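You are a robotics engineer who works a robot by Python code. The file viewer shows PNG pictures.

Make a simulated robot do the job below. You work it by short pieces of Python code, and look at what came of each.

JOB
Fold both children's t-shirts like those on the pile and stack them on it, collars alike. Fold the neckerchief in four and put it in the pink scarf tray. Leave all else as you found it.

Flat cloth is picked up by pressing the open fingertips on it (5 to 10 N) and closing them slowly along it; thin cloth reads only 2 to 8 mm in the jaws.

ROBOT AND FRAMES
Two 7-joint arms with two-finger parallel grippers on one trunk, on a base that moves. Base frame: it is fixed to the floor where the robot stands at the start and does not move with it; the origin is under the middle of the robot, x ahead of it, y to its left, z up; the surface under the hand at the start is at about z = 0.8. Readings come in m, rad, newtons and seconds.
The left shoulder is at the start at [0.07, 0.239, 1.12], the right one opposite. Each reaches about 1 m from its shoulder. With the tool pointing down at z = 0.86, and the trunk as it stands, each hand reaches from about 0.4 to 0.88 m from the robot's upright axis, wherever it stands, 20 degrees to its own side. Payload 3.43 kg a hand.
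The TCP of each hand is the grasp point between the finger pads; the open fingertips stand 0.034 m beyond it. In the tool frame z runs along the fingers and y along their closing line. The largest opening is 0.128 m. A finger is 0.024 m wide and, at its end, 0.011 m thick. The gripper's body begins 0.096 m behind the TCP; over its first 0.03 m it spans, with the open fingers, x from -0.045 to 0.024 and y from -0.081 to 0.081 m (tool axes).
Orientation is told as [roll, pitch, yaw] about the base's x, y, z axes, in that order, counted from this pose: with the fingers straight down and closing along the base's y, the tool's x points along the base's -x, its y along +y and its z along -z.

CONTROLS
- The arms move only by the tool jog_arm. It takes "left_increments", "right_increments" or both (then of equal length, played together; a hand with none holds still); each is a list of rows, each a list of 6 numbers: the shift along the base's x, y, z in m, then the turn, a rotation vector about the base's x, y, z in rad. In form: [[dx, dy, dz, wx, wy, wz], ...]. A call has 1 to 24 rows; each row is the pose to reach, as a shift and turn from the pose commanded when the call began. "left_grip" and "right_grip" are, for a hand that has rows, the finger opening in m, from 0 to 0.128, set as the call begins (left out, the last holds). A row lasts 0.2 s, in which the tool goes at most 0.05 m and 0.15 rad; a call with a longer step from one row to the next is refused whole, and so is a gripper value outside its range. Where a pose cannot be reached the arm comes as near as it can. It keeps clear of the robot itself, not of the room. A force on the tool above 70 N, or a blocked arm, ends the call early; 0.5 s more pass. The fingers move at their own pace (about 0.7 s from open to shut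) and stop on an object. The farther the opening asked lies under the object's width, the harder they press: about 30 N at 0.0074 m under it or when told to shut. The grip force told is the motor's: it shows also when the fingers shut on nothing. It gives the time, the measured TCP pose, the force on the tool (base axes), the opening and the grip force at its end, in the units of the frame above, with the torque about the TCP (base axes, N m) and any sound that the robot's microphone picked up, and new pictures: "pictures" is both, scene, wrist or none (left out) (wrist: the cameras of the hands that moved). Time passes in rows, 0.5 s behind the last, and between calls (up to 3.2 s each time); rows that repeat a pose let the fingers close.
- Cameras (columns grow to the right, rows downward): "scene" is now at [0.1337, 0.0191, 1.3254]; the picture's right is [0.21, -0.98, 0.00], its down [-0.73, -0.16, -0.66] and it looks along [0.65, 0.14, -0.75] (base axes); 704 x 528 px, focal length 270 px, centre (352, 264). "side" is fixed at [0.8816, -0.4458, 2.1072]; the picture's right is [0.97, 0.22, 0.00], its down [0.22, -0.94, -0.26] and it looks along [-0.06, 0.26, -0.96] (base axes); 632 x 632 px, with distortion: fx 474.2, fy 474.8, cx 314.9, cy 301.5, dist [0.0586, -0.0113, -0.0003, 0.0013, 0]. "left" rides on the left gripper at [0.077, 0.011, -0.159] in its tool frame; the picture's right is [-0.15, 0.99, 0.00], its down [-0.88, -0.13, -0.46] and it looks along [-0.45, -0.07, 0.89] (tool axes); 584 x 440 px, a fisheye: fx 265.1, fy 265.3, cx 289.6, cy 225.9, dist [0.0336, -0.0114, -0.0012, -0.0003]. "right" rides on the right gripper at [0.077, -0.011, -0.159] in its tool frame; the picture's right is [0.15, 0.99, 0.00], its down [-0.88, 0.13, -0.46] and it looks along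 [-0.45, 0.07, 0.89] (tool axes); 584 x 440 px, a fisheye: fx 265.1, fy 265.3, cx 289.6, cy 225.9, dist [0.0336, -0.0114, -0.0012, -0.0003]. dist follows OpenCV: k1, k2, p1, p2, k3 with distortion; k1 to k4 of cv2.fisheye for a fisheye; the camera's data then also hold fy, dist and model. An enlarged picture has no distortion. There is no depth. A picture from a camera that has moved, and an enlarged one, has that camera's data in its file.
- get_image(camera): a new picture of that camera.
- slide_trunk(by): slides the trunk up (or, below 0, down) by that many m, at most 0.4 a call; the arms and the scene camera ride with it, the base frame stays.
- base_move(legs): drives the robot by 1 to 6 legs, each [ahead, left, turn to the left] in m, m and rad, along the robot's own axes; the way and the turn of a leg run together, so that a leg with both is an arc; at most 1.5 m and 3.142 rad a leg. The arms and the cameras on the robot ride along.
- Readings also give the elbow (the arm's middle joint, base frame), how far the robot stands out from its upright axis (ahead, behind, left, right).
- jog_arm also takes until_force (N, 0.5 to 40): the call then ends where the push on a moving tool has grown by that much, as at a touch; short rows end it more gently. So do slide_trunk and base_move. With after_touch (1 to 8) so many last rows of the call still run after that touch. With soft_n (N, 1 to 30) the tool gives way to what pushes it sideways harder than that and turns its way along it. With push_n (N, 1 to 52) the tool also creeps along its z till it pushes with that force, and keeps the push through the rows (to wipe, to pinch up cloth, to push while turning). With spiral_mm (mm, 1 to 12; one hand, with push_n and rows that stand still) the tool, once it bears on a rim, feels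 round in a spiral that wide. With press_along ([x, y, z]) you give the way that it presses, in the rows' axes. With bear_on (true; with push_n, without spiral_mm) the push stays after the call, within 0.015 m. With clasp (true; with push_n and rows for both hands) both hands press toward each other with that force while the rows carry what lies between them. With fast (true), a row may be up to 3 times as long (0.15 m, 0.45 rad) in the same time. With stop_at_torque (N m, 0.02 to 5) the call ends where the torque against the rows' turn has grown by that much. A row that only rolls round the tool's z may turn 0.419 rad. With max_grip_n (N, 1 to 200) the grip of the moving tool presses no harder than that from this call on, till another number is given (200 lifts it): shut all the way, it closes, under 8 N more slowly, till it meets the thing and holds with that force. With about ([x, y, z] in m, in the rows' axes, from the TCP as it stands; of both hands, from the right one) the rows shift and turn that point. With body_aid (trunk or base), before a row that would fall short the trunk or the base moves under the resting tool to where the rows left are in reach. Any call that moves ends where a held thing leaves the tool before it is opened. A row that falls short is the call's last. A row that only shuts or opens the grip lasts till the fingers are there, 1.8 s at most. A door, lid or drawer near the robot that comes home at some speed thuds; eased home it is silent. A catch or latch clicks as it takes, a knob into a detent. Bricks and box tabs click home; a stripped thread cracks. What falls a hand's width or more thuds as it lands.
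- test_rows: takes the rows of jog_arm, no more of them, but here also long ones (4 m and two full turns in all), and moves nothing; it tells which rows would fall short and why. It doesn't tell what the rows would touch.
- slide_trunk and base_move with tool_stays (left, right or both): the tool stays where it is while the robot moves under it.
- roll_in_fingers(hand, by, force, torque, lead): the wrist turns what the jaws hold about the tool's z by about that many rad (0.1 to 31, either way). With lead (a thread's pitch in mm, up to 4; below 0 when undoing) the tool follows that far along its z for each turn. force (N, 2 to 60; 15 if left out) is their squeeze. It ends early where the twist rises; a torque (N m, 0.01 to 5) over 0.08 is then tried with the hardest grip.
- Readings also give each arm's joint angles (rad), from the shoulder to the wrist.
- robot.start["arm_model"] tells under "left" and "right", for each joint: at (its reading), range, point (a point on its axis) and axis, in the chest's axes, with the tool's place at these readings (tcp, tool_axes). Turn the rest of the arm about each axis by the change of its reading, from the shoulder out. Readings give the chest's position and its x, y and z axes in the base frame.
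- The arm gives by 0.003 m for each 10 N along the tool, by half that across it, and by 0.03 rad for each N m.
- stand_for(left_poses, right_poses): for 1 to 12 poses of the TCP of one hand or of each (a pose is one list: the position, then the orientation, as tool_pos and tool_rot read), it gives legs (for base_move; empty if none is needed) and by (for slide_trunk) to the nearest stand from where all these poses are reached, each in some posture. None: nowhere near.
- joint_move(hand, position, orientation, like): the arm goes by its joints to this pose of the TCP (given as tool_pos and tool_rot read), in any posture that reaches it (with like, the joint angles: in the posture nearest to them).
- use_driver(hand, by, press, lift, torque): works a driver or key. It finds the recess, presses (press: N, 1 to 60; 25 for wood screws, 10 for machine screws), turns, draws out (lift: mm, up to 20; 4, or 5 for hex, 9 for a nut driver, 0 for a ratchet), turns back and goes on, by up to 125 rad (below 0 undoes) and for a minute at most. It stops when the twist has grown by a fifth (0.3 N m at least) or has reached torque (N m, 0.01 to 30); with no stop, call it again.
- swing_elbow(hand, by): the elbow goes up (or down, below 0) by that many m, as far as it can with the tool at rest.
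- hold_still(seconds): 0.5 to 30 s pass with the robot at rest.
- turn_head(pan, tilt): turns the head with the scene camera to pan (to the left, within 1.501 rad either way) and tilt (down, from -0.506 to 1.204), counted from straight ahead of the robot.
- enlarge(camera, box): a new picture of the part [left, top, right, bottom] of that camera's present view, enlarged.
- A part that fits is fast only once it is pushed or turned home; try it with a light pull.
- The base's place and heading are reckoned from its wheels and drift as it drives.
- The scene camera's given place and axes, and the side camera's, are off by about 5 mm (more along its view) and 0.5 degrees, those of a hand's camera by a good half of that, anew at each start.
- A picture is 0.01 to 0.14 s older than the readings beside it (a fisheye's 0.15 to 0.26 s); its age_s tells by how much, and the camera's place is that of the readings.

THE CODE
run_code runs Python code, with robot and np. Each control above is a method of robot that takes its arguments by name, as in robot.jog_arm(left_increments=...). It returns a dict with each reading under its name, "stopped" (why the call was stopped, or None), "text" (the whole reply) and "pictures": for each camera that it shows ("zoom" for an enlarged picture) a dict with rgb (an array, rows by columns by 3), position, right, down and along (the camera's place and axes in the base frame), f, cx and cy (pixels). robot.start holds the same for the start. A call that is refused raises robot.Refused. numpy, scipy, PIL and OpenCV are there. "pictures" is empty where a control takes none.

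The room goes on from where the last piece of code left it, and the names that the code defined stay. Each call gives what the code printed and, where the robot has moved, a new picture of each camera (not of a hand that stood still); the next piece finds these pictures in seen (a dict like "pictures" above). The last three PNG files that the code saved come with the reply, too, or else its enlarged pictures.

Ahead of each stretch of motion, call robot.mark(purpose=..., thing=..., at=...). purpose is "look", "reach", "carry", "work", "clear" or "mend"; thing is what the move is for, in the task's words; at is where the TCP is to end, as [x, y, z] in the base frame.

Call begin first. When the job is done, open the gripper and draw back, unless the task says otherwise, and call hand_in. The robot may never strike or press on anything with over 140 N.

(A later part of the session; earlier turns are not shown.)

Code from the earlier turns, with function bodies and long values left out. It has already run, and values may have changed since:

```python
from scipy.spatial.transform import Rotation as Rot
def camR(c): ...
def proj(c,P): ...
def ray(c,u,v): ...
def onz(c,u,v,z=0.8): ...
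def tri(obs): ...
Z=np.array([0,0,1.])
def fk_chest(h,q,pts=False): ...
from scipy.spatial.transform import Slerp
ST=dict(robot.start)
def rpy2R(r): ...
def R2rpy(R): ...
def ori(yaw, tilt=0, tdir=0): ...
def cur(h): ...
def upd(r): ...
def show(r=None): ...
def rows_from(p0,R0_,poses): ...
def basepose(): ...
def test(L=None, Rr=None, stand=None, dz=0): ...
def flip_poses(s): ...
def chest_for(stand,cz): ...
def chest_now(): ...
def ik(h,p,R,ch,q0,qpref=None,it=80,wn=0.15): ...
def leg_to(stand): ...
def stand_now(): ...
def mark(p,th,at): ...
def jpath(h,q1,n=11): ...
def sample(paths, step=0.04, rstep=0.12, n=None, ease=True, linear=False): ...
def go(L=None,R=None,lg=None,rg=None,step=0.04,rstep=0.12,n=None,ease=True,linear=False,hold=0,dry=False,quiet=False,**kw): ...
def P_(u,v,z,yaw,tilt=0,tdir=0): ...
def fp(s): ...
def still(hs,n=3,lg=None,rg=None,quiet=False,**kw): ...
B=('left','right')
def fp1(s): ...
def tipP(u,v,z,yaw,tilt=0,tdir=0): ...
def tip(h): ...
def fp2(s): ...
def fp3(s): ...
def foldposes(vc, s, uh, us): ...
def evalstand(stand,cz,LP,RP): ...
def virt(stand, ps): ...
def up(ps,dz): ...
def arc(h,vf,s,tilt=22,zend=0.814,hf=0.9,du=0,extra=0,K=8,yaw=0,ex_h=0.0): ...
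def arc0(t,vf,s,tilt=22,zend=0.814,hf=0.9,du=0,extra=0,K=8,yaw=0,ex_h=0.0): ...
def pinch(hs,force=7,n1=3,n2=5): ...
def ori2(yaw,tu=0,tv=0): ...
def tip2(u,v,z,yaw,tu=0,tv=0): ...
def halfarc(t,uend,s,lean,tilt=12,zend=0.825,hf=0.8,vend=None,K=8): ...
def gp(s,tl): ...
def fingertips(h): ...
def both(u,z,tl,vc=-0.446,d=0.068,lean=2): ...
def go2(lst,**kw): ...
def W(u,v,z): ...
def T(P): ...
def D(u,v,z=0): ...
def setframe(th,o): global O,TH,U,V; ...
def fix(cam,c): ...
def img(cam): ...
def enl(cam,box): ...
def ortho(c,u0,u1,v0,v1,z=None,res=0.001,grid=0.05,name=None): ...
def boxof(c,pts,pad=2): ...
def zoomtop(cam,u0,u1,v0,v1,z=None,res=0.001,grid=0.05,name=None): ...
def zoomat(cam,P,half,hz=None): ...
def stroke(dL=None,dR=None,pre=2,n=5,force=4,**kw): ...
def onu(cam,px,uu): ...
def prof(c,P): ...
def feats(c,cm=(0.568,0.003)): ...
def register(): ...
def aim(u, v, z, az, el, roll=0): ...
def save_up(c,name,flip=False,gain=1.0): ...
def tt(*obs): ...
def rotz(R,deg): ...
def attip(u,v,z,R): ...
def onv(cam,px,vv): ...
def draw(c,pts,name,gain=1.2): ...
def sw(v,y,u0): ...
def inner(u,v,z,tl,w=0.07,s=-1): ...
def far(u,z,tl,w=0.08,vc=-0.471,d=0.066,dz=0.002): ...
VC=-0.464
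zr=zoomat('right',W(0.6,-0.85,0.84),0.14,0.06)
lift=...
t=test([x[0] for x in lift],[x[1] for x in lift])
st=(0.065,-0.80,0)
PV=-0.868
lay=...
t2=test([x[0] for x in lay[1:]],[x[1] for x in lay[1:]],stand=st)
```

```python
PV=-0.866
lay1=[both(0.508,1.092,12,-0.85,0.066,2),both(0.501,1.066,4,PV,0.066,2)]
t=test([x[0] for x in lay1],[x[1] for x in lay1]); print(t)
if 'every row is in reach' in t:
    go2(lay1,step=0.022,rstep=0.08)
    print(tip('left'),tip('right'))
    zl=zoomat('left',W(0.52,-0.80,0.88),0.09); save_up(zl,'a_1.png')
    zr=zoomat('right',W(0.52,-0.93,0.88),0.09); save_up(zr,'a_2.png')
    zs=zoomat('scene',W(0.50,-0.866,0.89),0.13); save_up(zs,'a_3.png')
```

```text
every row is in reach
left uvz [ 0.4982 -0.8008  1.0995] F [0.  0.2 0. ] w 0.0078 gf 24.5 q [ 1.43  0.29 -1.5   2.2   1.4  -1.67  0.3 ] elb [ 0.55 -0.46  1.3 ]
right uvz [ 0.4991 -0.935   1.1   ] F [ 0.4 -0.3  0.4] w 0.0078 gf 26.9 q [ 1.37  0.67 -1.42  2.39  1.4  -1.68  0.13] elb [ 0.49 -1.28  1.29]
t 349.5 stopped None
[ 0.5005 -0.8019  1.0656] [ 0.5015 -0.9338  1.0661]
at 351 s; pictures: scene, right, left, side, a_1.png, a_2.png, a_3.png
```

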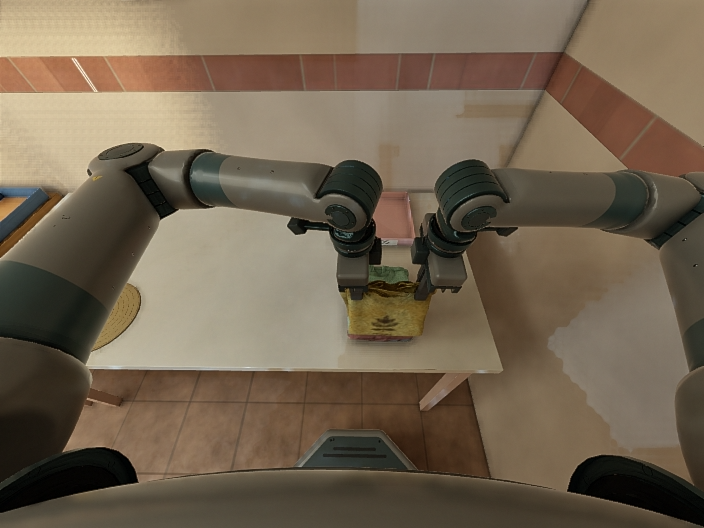

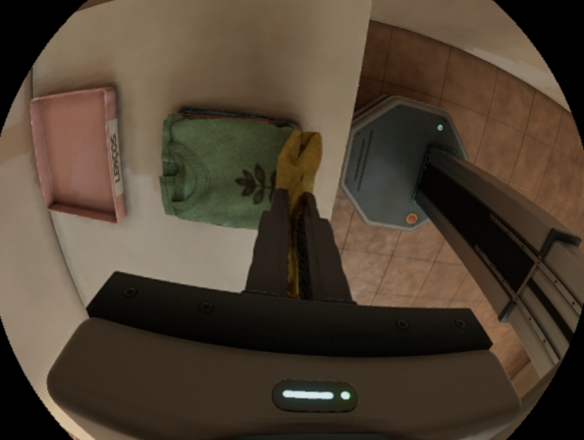

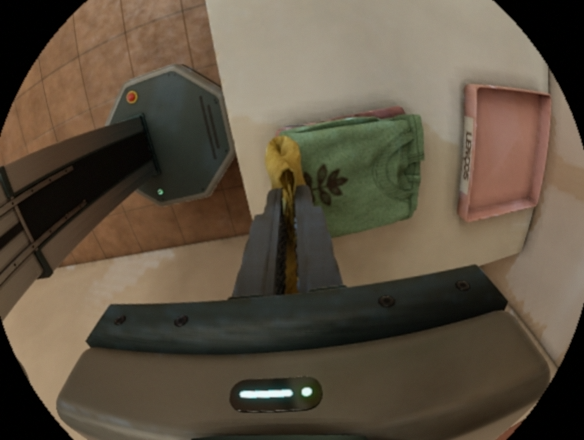

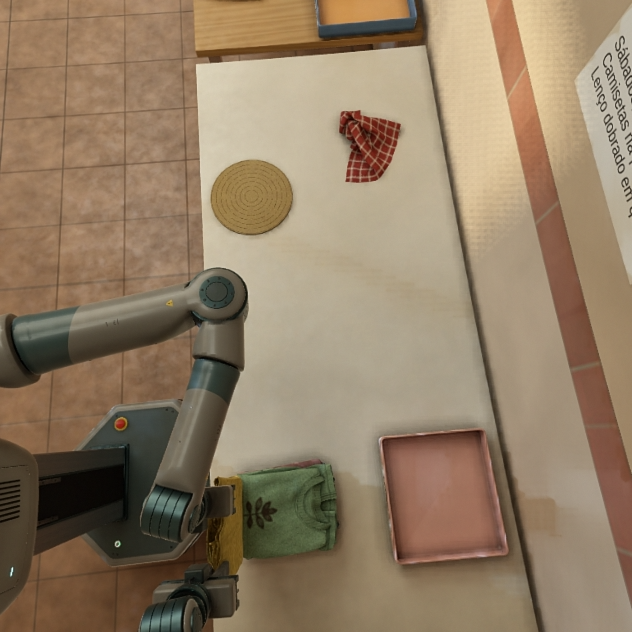

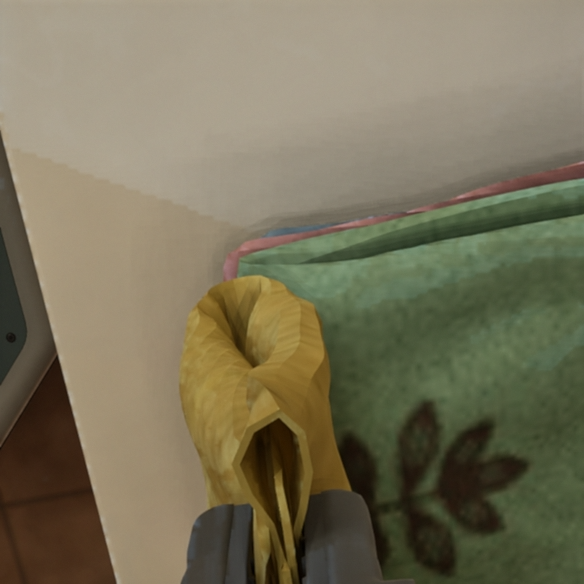

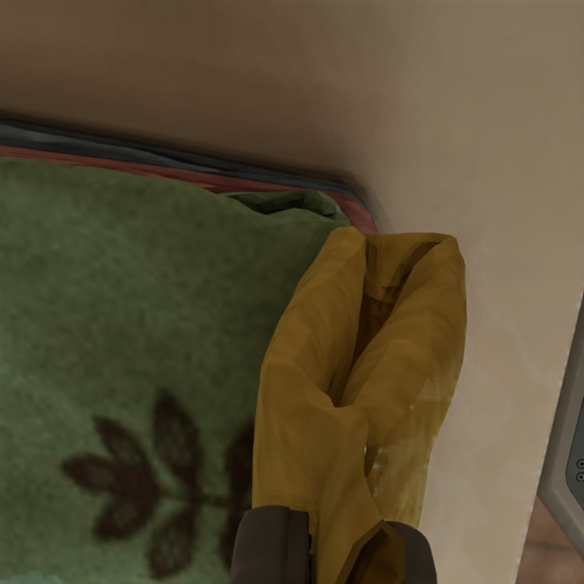

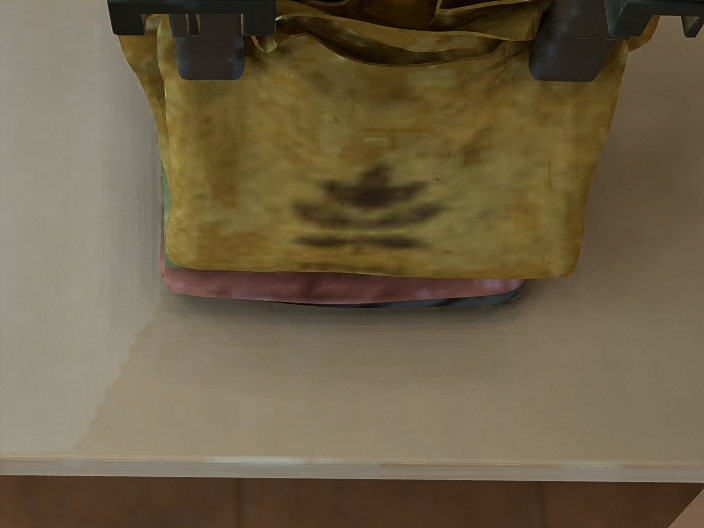

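```python
print(tt((zl,232,280),(zs,180,266)),tt((zr,450,238),(zs,570,275)))
print(T(onz(zs,168,255,0.895)).round(3),T(onz(zs,578,265,0.895)).round(3))
print('green corner L',tt((zl,240,258),(zs,166,265)), 'red L',T(onz(zs,162,272,0.84)).round(3),'red R',T(onz(zs,522,280,0.84)).round(3))
```

```text
(array([ 0.5012, -0.7852,  0.8513]), array([0.0013, 0.0013])) (array([ 0.4809, -0.967 ,  0.8978]), array([0.0001, 0.0001]))
[ 0.489 -0.781  0.895] [ 0.487 -0.972  0.895]
green corner L (array([ 0.5051, -0.7788,  0.8438]), array([0.0006, 0.0006])) red L [ 0.503 -0.777  0.84 ] red R [ 0.502 -0.958  0.84 ]
at 351 s; pictures: none, as the robot has not moved
```

```python
PV=-0.860
lay2=[both(0.517,1.062,2,PV,0.066,2),both(0.519,1.043,1,PV,0.066,2),both(0.582,1.006,-7,PV,0.066,2),both(0.650,0.937,-18,PV,0.066,2),both(0.681,0.886,-28,PV,0.066,2)]
t=test([x[0] for x in lay2],[x[1] for x in lay2]); print(t)
if 'every row is in reach' in t:
    mark('carry','yellow t-shirt, lay on the pile',lay2[-1][0][0])
    go2(lay2,step=0.02,rstep=0.07)
    print(tip('left'),tip('right'))
    zp=zoomtop('scene',0.42,0.80,-1.02,-0.70,0.885,0.0006,name='a_1.png')
    zq=zoomtop('side',0.42,0.80,-1.02,-0.70,0.885,0.0006,name='a_2.png')
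```

```text
every row is in reach
left uvz [ 0.6952 -0.7934  0.917 ] F [0.1 0.9 0.4] w 0.0078 gf 24.4 q [ 1.21  0.   -1.5   0.72  1.62 -1.69 -0.85] elb [ 0.54 -0.59  1.21]
right uvz [ 0.6971 -0.9261  0.9165] F [-0.3  0.2  0.7] w 0.0078 gf 26.9 q [ 1.19  0.28 -1.47  0.96  1.61 -1.71 -0.87] elb [ 0.53 -1.12  1.21]
t 354.3 stopped None
[ 0.6794 -0.7944  0.8869] [ 0.6811 -0.925   0.8865]
at 355 s; pictures: scene, right, left, side, a_1.png, a_2.png
```

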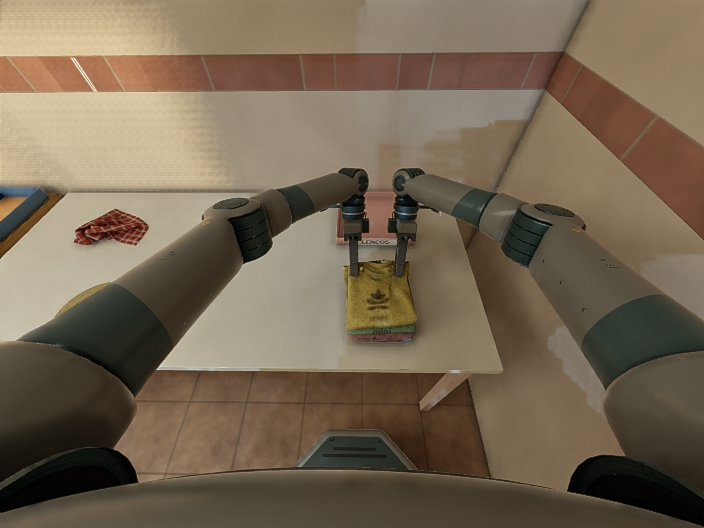

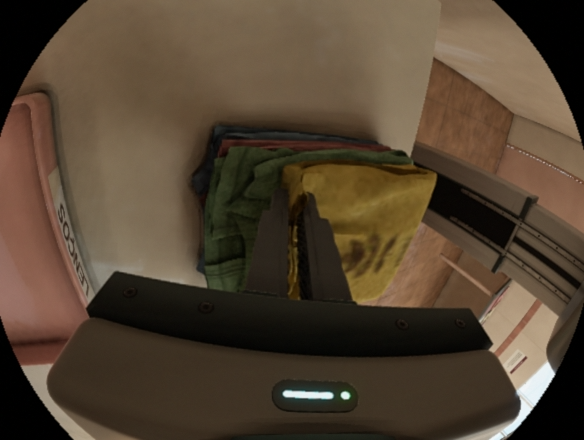

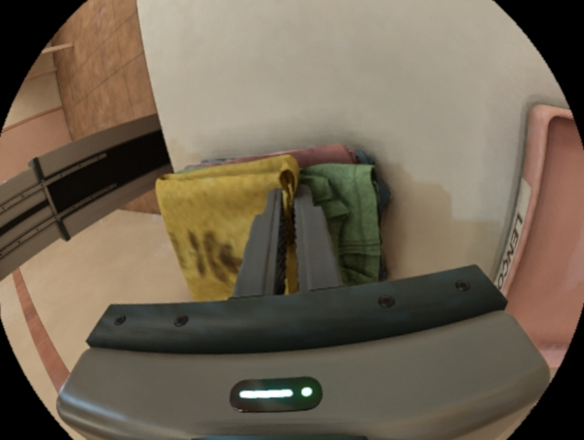

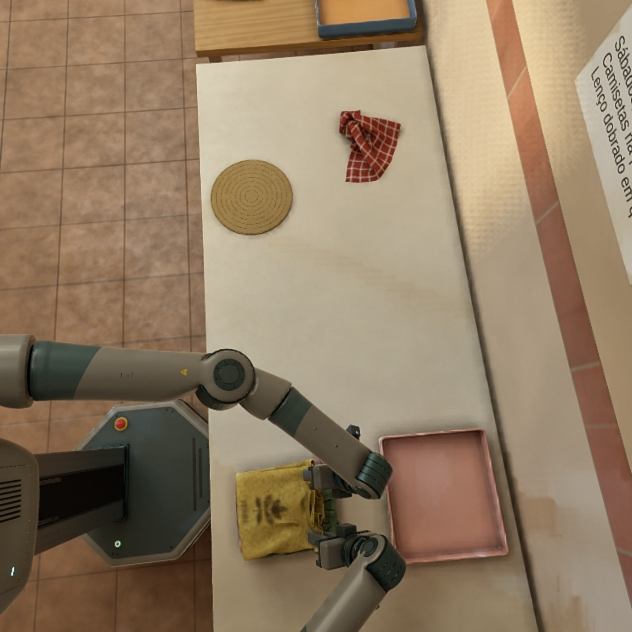

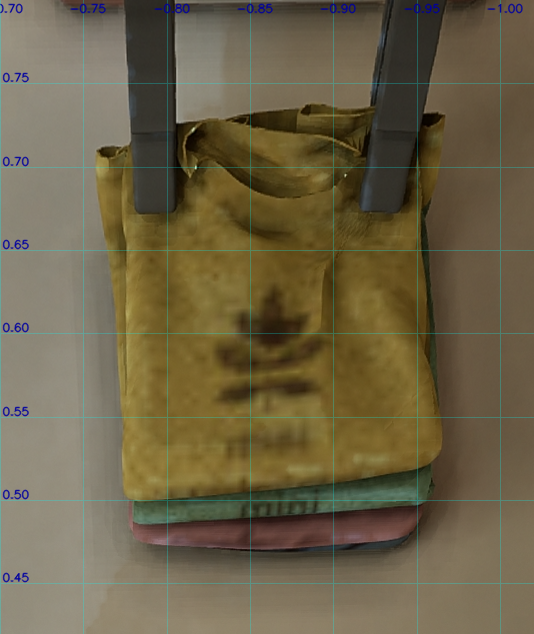

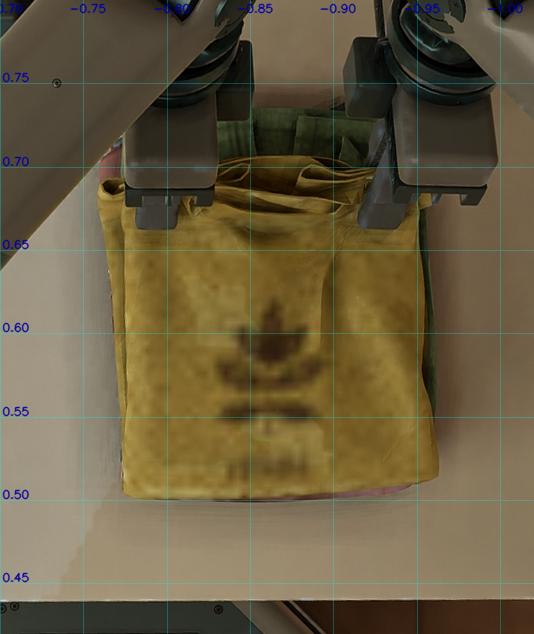

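```python
rel=[both(0.686,0.883,-28,PV,0.066,2),both(0.715,0.884,-28,PV,0.066,2),both(0.752,0.888,-26,PV,0.067,2),both(0.768,0.915,-20,PV,0.07,2),both(0.76,0.965,-10,PV,0.075,2)]
t=test([x[0] for x in rel],[x[1] for x in rel]); print(t)
if 'every row is in reach' in t:
    mark('clear','yellow t-shirt',rel[-1][0][0])
    go2([both(0.681,0.880,-28,PV,0.066,2)],n=1,lg=0.036,rg=0.036,quiet=True)
    go2(rel,step=0.018,rstep=0.08)
    print(tip('left'),tip('right'))
    zp=zoomtop('scene',0.42,0.80,-1.02,-0.70,0.89,0.0006,name='a_1.png')
    zq=zoomtop('side',0.42,0.80,-1.02,-0.70,0.89,0.0006,name='a_2.png')
    zl=zoomat('left',W(0.62,-0.866,0.86),0.15); save_up(zl,'a_3.png')
```

```text
left hand would fall short: row 2, 3, 4 (row 2: the arm is stretched; short by 0.012 m and 0.0 rad; another posture of the arm reaches the last pose; with body_aid the robot looks for a place from which the rows are in reach)
right hand would fall short: row 3 (row 3: the arm is stretched; short by 0.007 m and 0.0 rad; another posture of the arm reaches the last pose; with body_aid the robot looks for a place from which the rows are in reach)
at 355 s; pictures: scene, side
```

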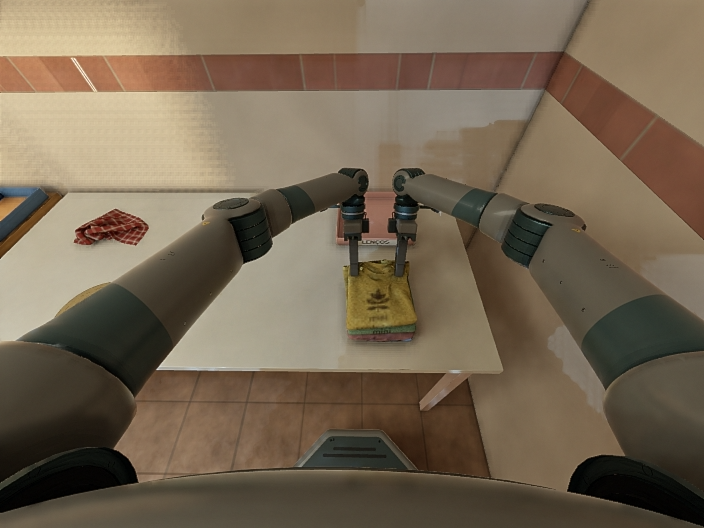

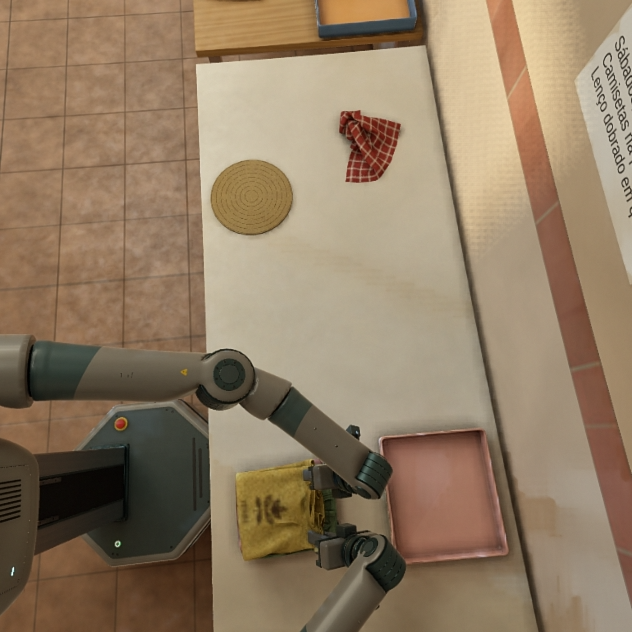

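```python
rel=[both(0.686,0.883,-27,PV,0.066,2),both(0.712,0.885,-21,PV,0.066,2),both(0.745,0.891,-14,PV,0.067,2),both(0.760,0.918,-9,PV,0.07,2),both(0.755,0.965,-3,PV,0.075,2)]
t=test([x[0] for x in rel],[x[1] for x in rel]); print(t)
if 'every row is in reach' in t:
    mark('clear','yellow t-shirt',rel[-1][0][0])
    go2([both(0.681,0.880,-28,PV,0.066,2)],n=1,lg=0.036,rg=0.036,quiet=True)
    go2(rel,step=0.018,rstep=0.08)
    print(tip('left'),tip('right'))
    zp=zoomtop('scene',0.42,0.80,-1.02,-0.70,0.89,0.0006,name='a_1.png')
    zq=zoomtop('side',0.42,0.80,-1.02,-0.70,0.89,0.0006,name='a_2.png')
    zl=zoomat('left',W(0.62,-0.866,0.86),0.15); save_up(zl,'a_3.png')
```

```text
every row is in reach
left uvz [ 0.7578 -0.7854  0.9973] F [-0.9  1.   0.2] w 0.0355 gf 0.1 q [ 1.37  0.17 -1.56  1.16  1.46 -1.47 -0.58] elb [ 0.55 -0.52  1.28]
right uvz [ 0.7543 -0.9371  0.9999] F [-0.2  0.1 -0.9] w 0.0358 gf 0.0 q [ 1.33  0.45 -1.49  1.36  1.43 -1.5  -0.66] elb [ 0.53 -1.19  1.27]
t 358.6 stopped None
[ 0.756  -0.7864  0.9634] [ 0.7525 -0.9358  0.966 ]
at 359 s; pictures: scene, right, left, side, a_1.png, a_2.png, a_3.png
```

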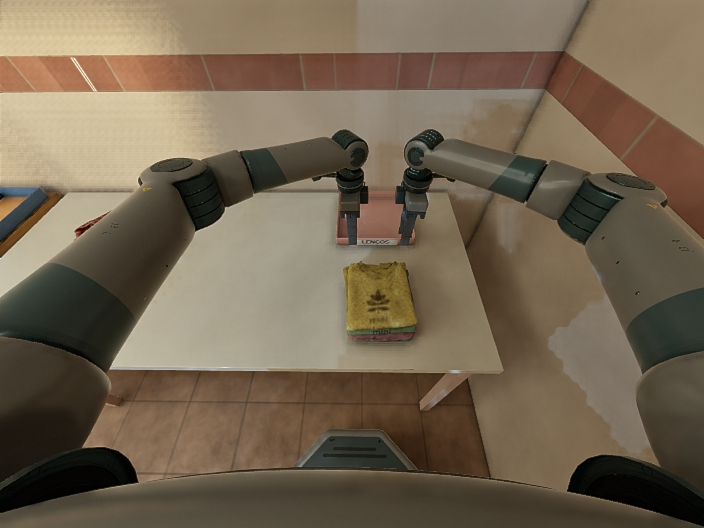

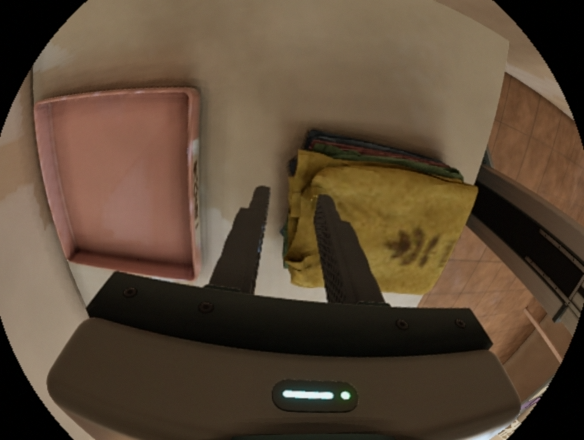

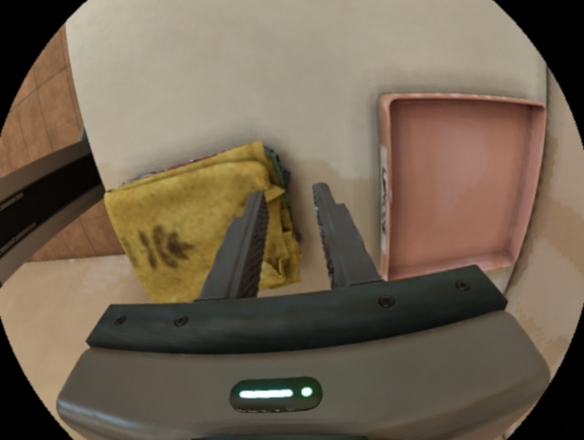

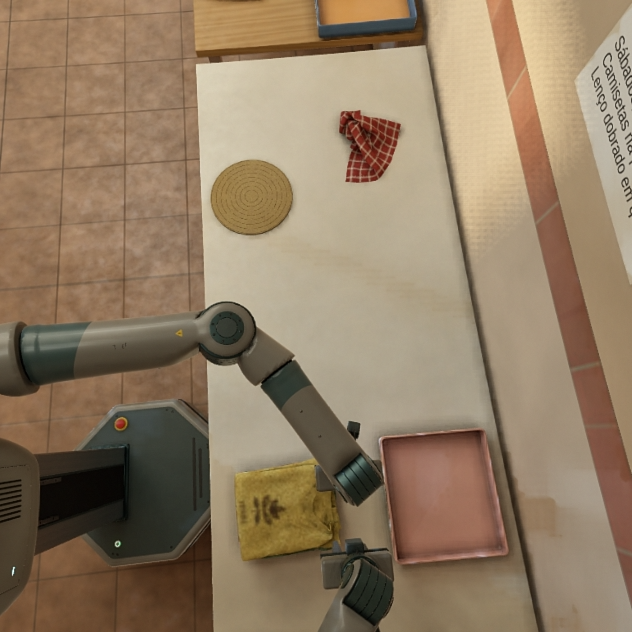

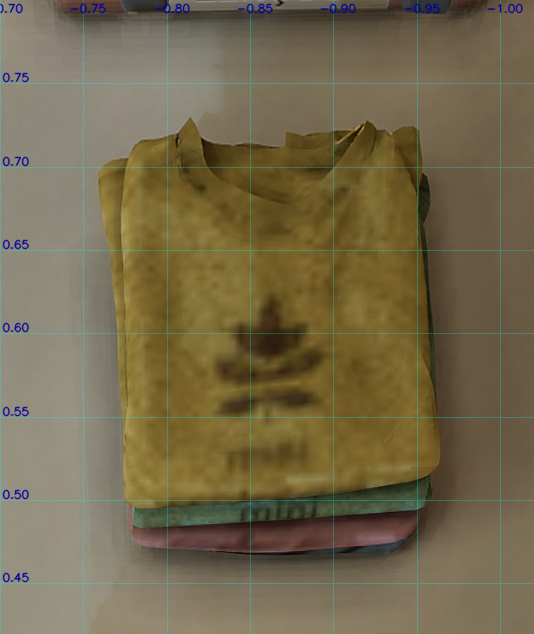

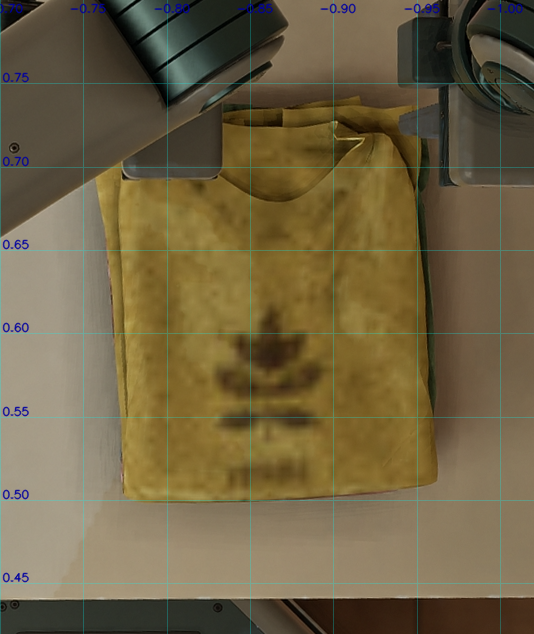

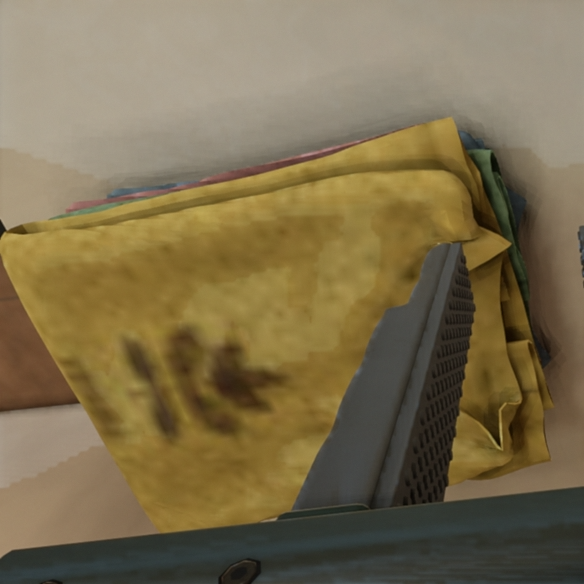

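```python
zq=zoomtop('side',0.80,1.10,-0.03,0.33,0.81,0.0004,name='a_1.png')
zs=zoomat('side',W(0.95,0.15,0.81),0.15); save_up(zs,'a_2.png')
zw=enl('right',boxof(img('right'),[W(1.17,v,z) for v in(-0.9,-0.7) for z in(0.8,0.9)])) if False else None
```

```text
at 359 s; pictures: a_1.png, a_2.png
```

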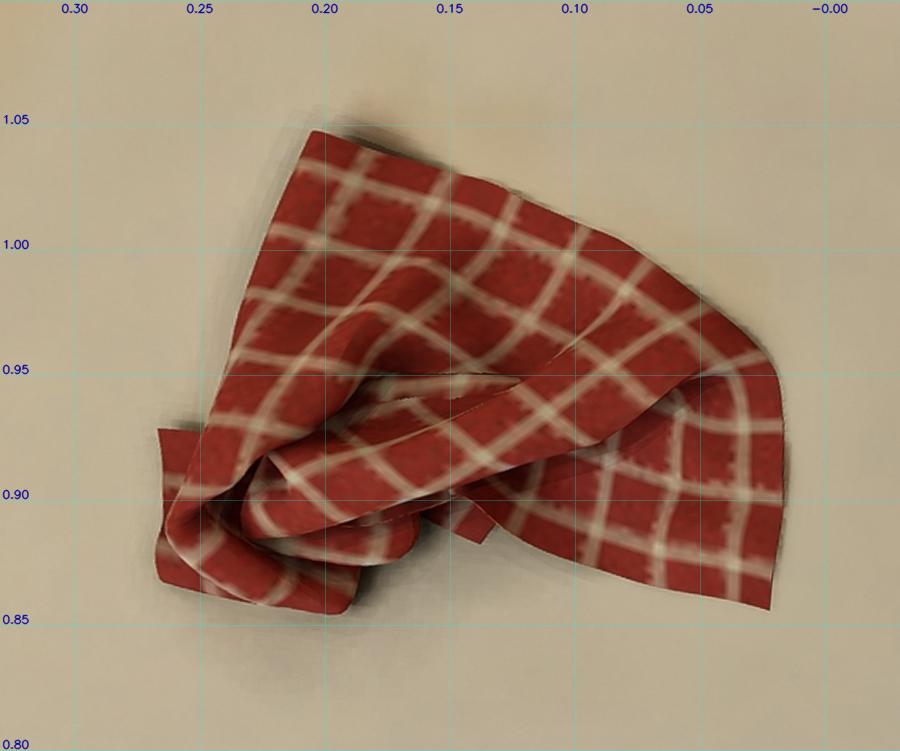

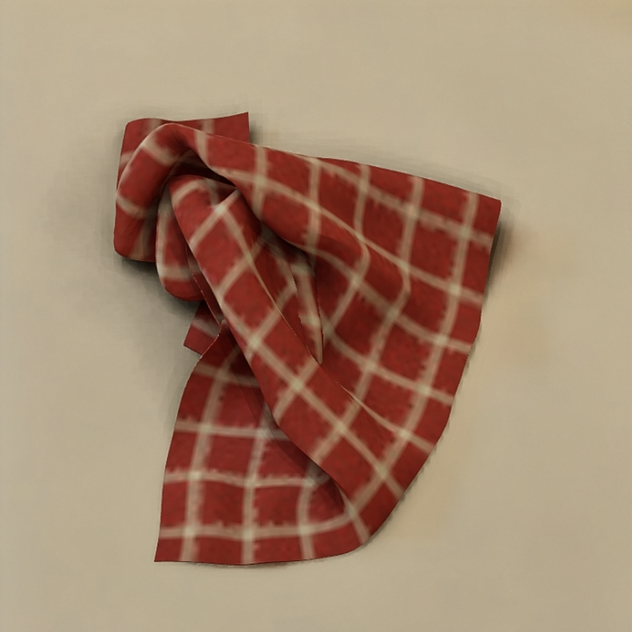

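```python
def ok(t): return 'every row is in reach' in t
stp=(0.19,0.06,-20)
for tl in (0,8,14):
    Lp=[tipP(1.00,0.20,0.93,-110,tl+8,-20),tipP(1.0135,0.1995,0.803,-110,tl,70)]
    Lp2=[tipP(1.00,0.20,0.93,-110,tl+8,-20),tipP(1.0135,0.1995,0.803,-110,tl,-20)]
    Rp=[tipP(0.87,0.05,0.93,-12,tl+8,-12),tipP(0.878,0.051,0.803,-12,tl,-12)]
    print(tl,'|',test(Lp2,Rp,stand=stp)[:330])
print(ST['stands out'],ST['chest position'],ST['trunk travel left (down, up)'])
for h in B: print(h,[ (j['range']) for j in robot.start['arm_model'][h]['joints']] if 'joints' in robot.start['arm_model'][h] else robot.start['arm_model'][h].keys())
```

```text
0 | right hand would fall short: row 2 (row 2: joint 2 at its end (1 is at the shoulder); short by 0.081 m and 0.087 rad; no clear posture reaches the last pose from here; it does with the base 0.071 m ahead and 0.071 to the left; it does with the tool turned by [0.489, -0.192, 0.0] rad about the base axes; with body_aid the robot l
8 | right hand would fall short: row 2 (row 2: joint 2 at its end (1 is at the shoulder); short by 0.032 m and 0.035 rad; the last pose is in reach with the trunk moved by -0.1 m; with body_aid the robot looks for a place from which the rows are in reach)
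14 | right hand would fall short: row 2 (row 2: the arm would meet the robot's body; short by 0.01 m and 0.017 rad; the last pose is in reach with the trunk moved by -0.05 m; with body_aid the robot looks for a place from which the rows are in reach)
[0.763, 0.299, 0.351, 0.474] [0.3, -0.7383, 1.3622] [-0.842, 0.098]
left dict_keys(['at', 'range', 'point', 'axis', 'slides', 'tcp', 'tool_axes'])
right dict_keys(['at', 'range', 'point', 'axis', 'slides', 'tcp', 'tool_axes'])
at 359 s; pictures: scene, side
```

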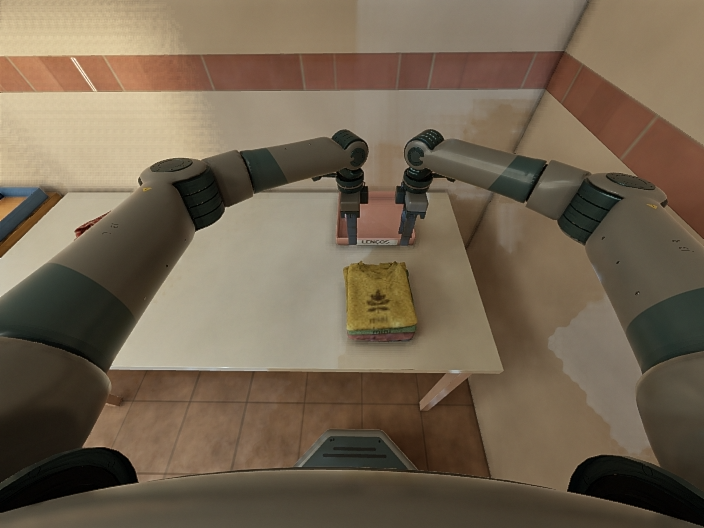

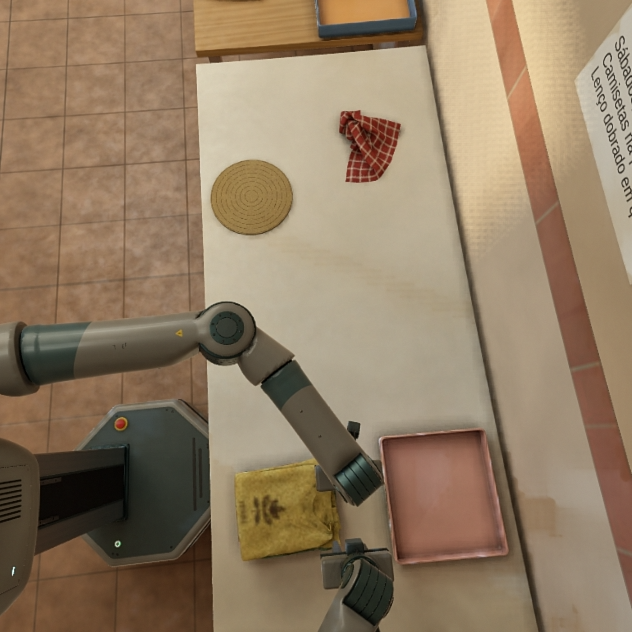

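```python
sc=img('scene')
print(T(onz(sc,121,402,0.0)).round(3),T(onz(sc,117,405,0.0)).round(3),'right leg',T(onz(sc,423,410,0.0)).round(3))
for h in B: print(h,np.round(robot.start['arm_model'][h]['range'],2).tolist())
for stp in [(0.19,0.14,-20),(0.19,0.16,-16),(0.19,0.20,-20),(0.19,0.12,-14),(0.20,0.22,-25)]:
  for tl in (4,10):
    Lp2=[tipP(1.00,0.20,0.93,-110,8,-20),tipP(1.0135,0.1995,0.803,-110,0,-20)]
    Rp=[tipP(0.87,0.05,0.93,-12,tl+8,-12),tipP(0.878,0.051,0.803,-12,tl,-12)]
    t=test(Lp2,Rp,stand=stp)
    print(stp,tl,'|',[l[:130] for l in t.split('\n')])
```

```text
[0.465 0.418 0.   ] [0.45  0.431 0.   ] right leg [ 0.452 -1.154  0.   ]
left [[-1.15, 2.97], [-0.4, 2.57], [-2.57, 2.57], [0.03, 2.51], [-2.86, 2.86], [-2.01, 2.01], [-3.0, 3.0]]
right [[-1.15, 2.97], [-0.4, 2.57], [-2.57, 2.57], [0.03, 2.51], [-2.86, 2.86], [-2.01, 2.01], [-3.0, 3.0]]
(0.19, 0.14, -20) 4 | ['every row is in reach']
(0.19, 0.14, -20) 10 | ['every row is in reach']
(0.19, 0.16, -16) 4 | ['every row is in reach']
(0.19, 0.16, -16) 10 | ['every row is in reach']
(0.19, 0.2, -20) 4 | ['every row is in reach']
(0.19, 0.2, -20) 10 | ['every row is in reach']
(0.19, 0.12, -14) 4 | ['every row is in reach']
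(0.19, 0.12, -14) 10 | ['every row is in reach']
(0.2, 0.22, -25) 4 | ['every row is in reach']
(0.2, 0.22, -25) 10 | ['every row is in reach']
at 359 s; pictures: scene, side
```

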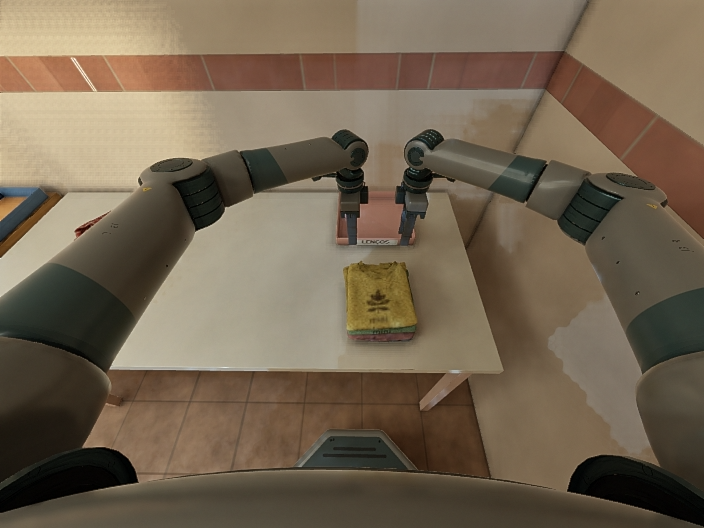

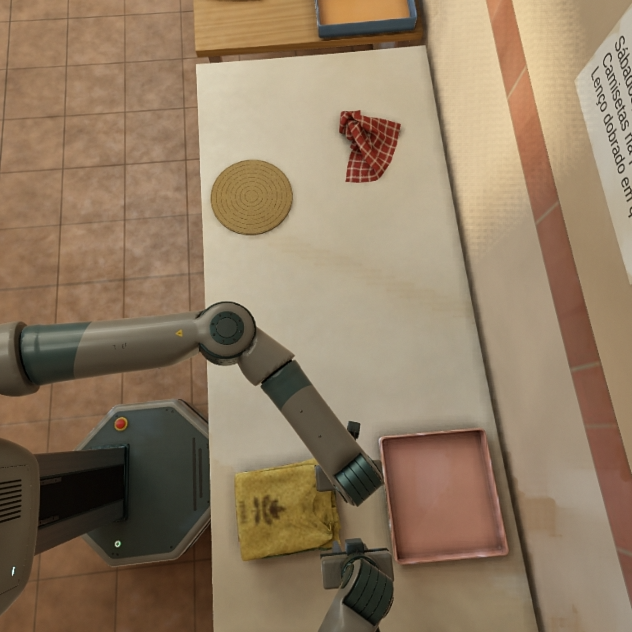

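```python
stp=(0.19,0.125,-17)
preL=tipP(1.00,0.205,0.885,-110,6,-20); preR=tipP(0.865,0.045,0.885,-12,10,-12)
gL=tipP(1.0135,0.1995,0.803,-110,0,-20); gR=tipP(0.878,0.051,0.803,-12,5,-12)
def pair(uc,vc,z,az,d=0.14,tl=0):
    # held edge: from right hand to left hand along azimuth az; body side S = az+90; fingers lean by tl toward S
    e=np.array([np.cos(np.radians(az)),np.sin(np.radians(az))])
    return (tipP(uc+d*e[0],vc+d*e[1],z,az-180,tl,az+90),tipP(uc-d*e[0],vc-d*e[1],z,az,tl,az+90))
up=[pair(0.92,0.13,0.95,46,0.12),pair(0.80,0.0,1.14,28,0.138)]
for s in (stp,(0.18,0.115,-16),(0.18,0.135,-18.5)):
    print(s,[l[:150] for l in test([preL,gL]+[x[0] for x in up],[preR,gR]+[x[1] for x in up],stand=s).split('\n')])
stl=(0.19,-0.03,-45)
lay=[pair(0.60,-0.45,1.14,0),pair(0.60,-0.45,1.07,0),pair(0.60,-0.23,0.87,0),pair(0.60,-0.30,0.92,0),pair(0.60,-0.42,0.808,0)]
print([l[:250] for l in test([x[0] for x in lay],[x[1] for x in lay],stand=stl).split('\n')])
Lv=virt(stp,[preL]); Rv=virt(stp,[preR]); print(T(Lv[0][0]),T(Rv[0][0]))
```

```text
(0.19, 0.125, -17) ['every row is in reach']
(0.18, 0.115, -16) ['every row is in reach']
(0.18, 0.135, -18.5) ['every row is in reach']
['every row is in reach']
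[ 0.813  -0.4759  0.9188] [ 0.7315 -0.6704  0.9185]
at 359 s; pictures: scene, side
```

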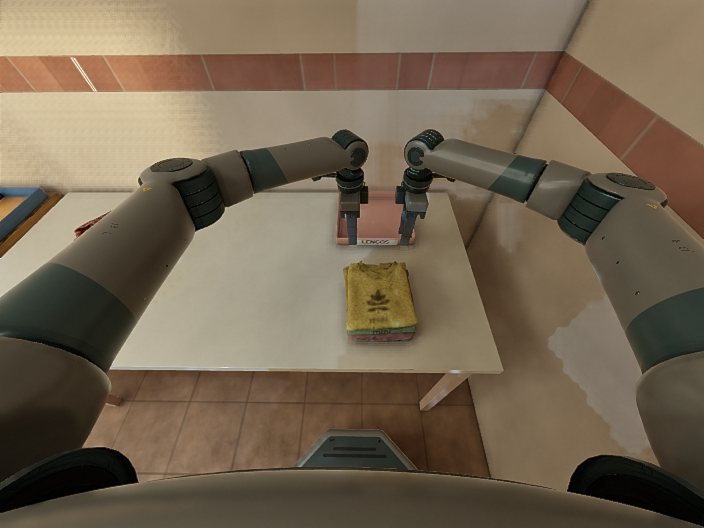

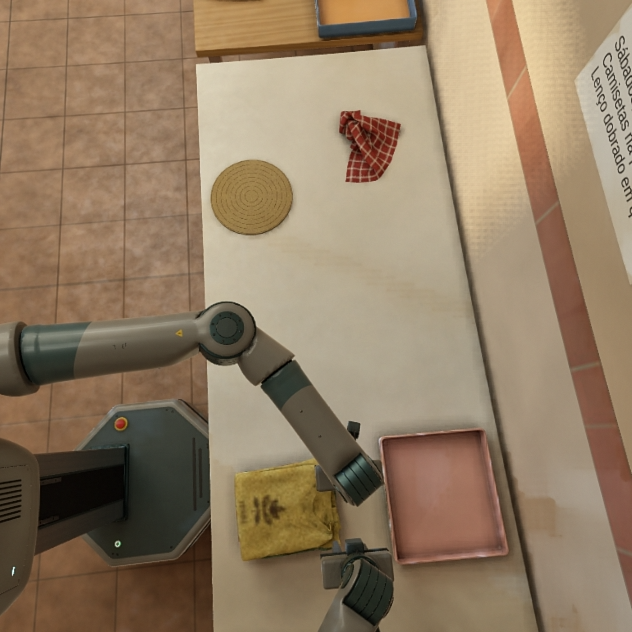

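```python
preL=tipP(0.995,0.205,0.90,-110,6,-20); preR=tipP(0.86,0.045,0.90,-12,10,-12)
Lv=virt(stp,[preL]); Rv=virt(stp,[preR])
def mid(a,b,f,dz):
    s=Slerp([0,1],Rot.from_matrix([a[1],b[1]])); return (a[0]+(b[0]-a[0])*f+dz*Z,s([f]).as_matrix()[0])
L=[mid(cur('left'),Lv[0],0.68,0.035),Lv[0]]; R=[mid(cur('right'),Rv[0],0.68,0.04),Rv[0]]
t=test(L,R); print(t)
if ok(t):
    mark('reach','neckerchief, two corners',preL[0])
    go(L,R,lg=0.032,rg=0.032,step=0.045,rstep=0.14)
    r=upd(robot.base_move(legs=[leg_to(stp)])); show(r)
    register()
    print(tip('left'),tip('right'))
    cl=img('left'); cr=img('right')
    zl=zoomtop('left',0.92,1.10,0.10,0.30,0.803,0.0003,0.02,name='a_1.png')
    zr=zoomtop('right',0.80,0.98,-0.04,0.16,0.803,0.0003,0.02,name='a_2.png')
    zs=zoomtop('scene',0.80,1.10,-0.03,0.33,0.803,0.0004,name='a_3.png')
```

```text
every row is in reach
left uvz [ 0.8065 -0.4771  0.9358] F [-0.6  1.2 -0.6] w 0.0317 gf 0.0 q [ 1.28  0.62 -1.56  1.18  1.36 -1.24 -1.04] elb [ 0.48 -0.33  1.26]
right uvz [ 0.7273 -0.6724  0.9351] F [ 0.4 -0.8  0.4] w 0.0319 gf 0.1 q [ 1.18 -0.06 -1.48  1.15  1.02 -1.44  1.12] elb [ 0.54 -0.98  1.2 ]
t 362.4 stopped None
left uvz [0.9883 0.2139 0.9356] F [-0.5  0.  -0.8] w 0.0317 gf 0.0 q [ 1.28  0.62 -1.56  1.17  1.36 -1.24 -1.04] elb [0.72 0.45 1.26]
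right uvz [0.8517 0.0533 0.934 ] F [ 0.3 -0.1  0.2] w 0.0319 gf 0.1 q [ 1.18 -0.06 -1.48  1.15  1.02 -1.44  1.12] elb [ 0.57 -0.18  1.2 ]
t 368.1 stopped None
fit (array([ 0.413 , -0.0046]), 47, array([0.5692, 0.0023]), 63) dTH -3.77 O [0.0157 0.0193 0.    ] stand (np.float64(0.1903), np.float64(0.1313), np.float64(-16.29))
[0.9951 0.2219 0.9018] [0.8628 0.0595 0.9005]
at 368 s; pictures: scene, right, left, side, a_1.png, a_2.png, a_3.png
```

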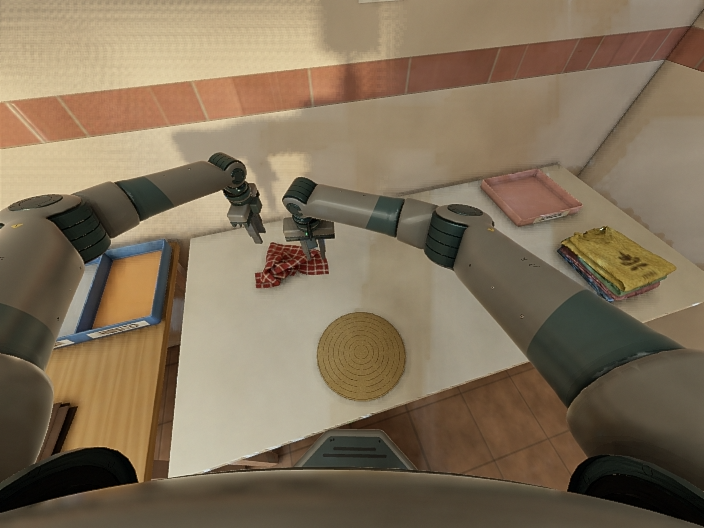

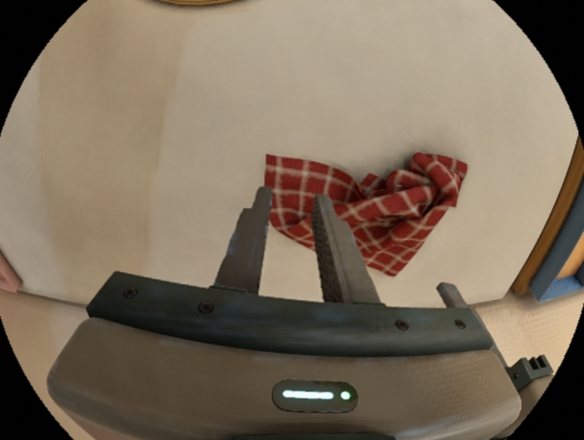

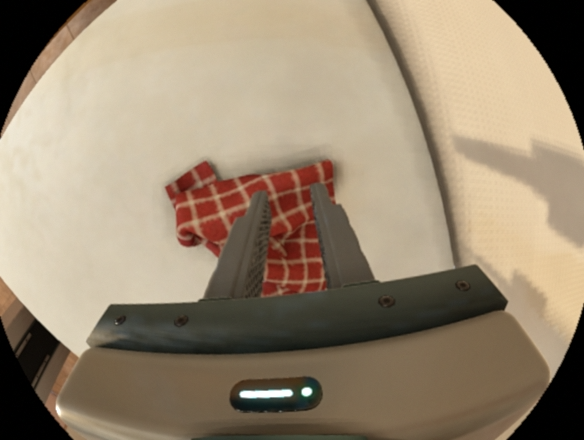

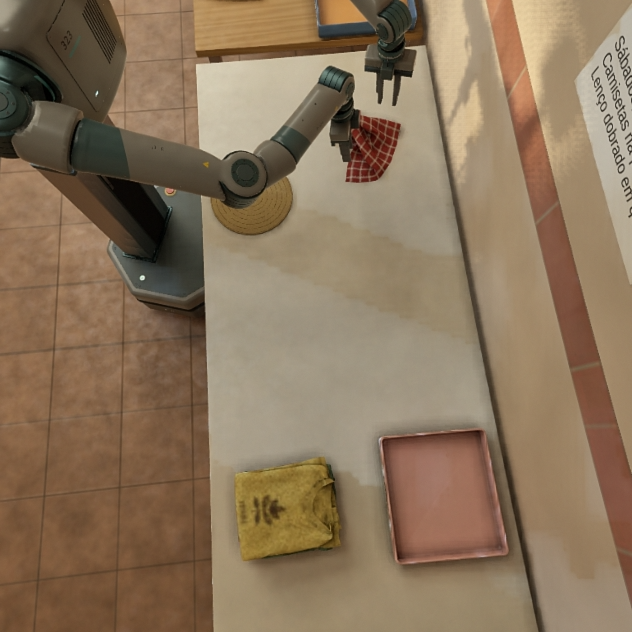

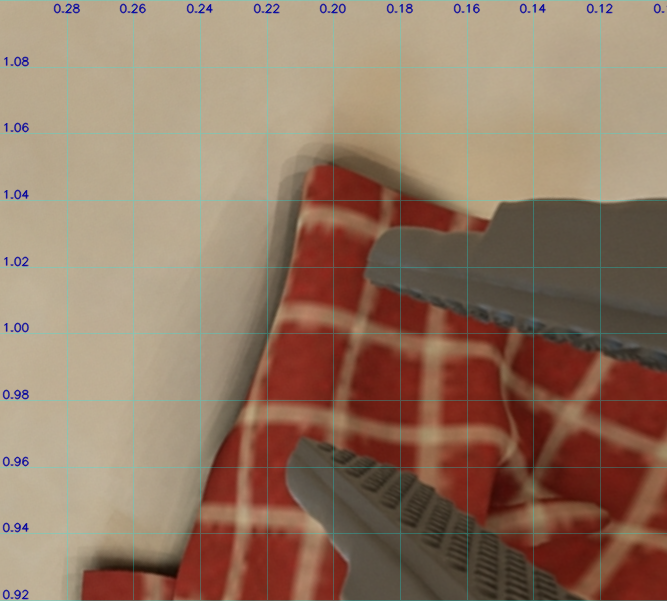

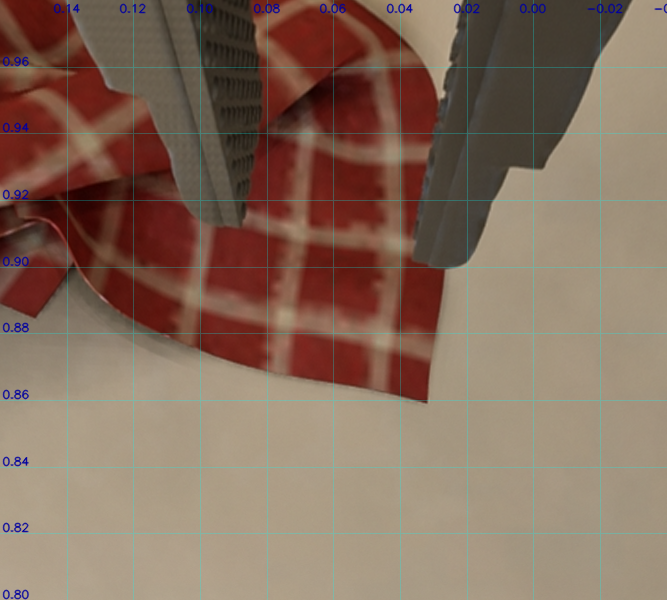

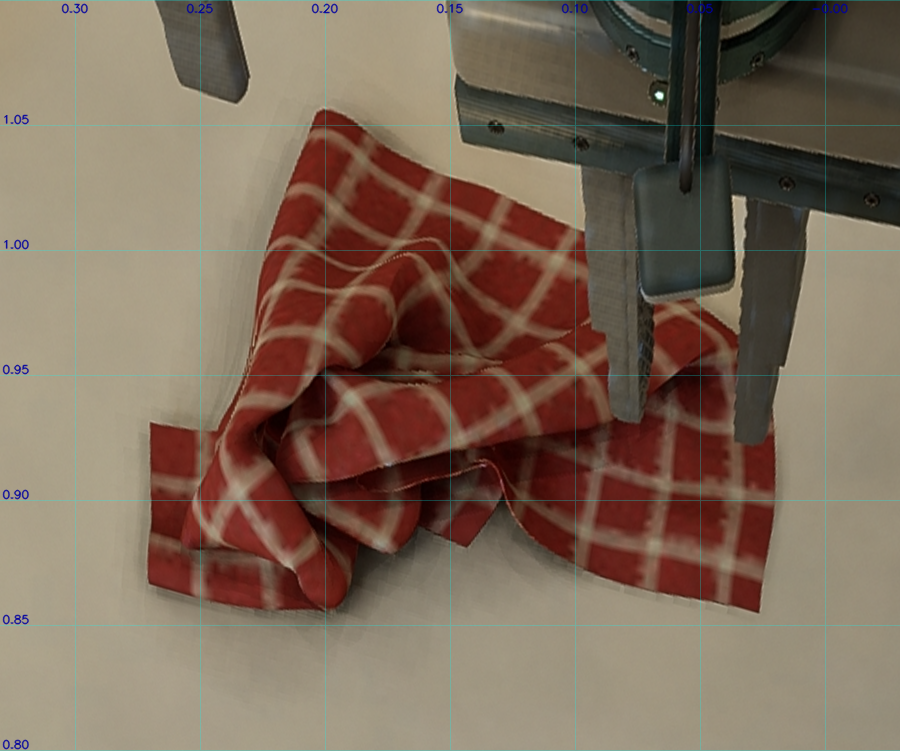

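```python
z1=zoomat('left',W(1.02,0.205,0.805),0.05); save_up(z1,'a_1.png')
z2=zoomat('right',W(1.02,0.19,0.805),0.06); save_up(z2,'a_2.png')
z3=zoomat('side',W(1.02,0.19,0.805),0.06); save_up(z3,'a_3.png')
```

```text
at 368 s; pictures: a_1.png, a_2.png, a_3.png
```

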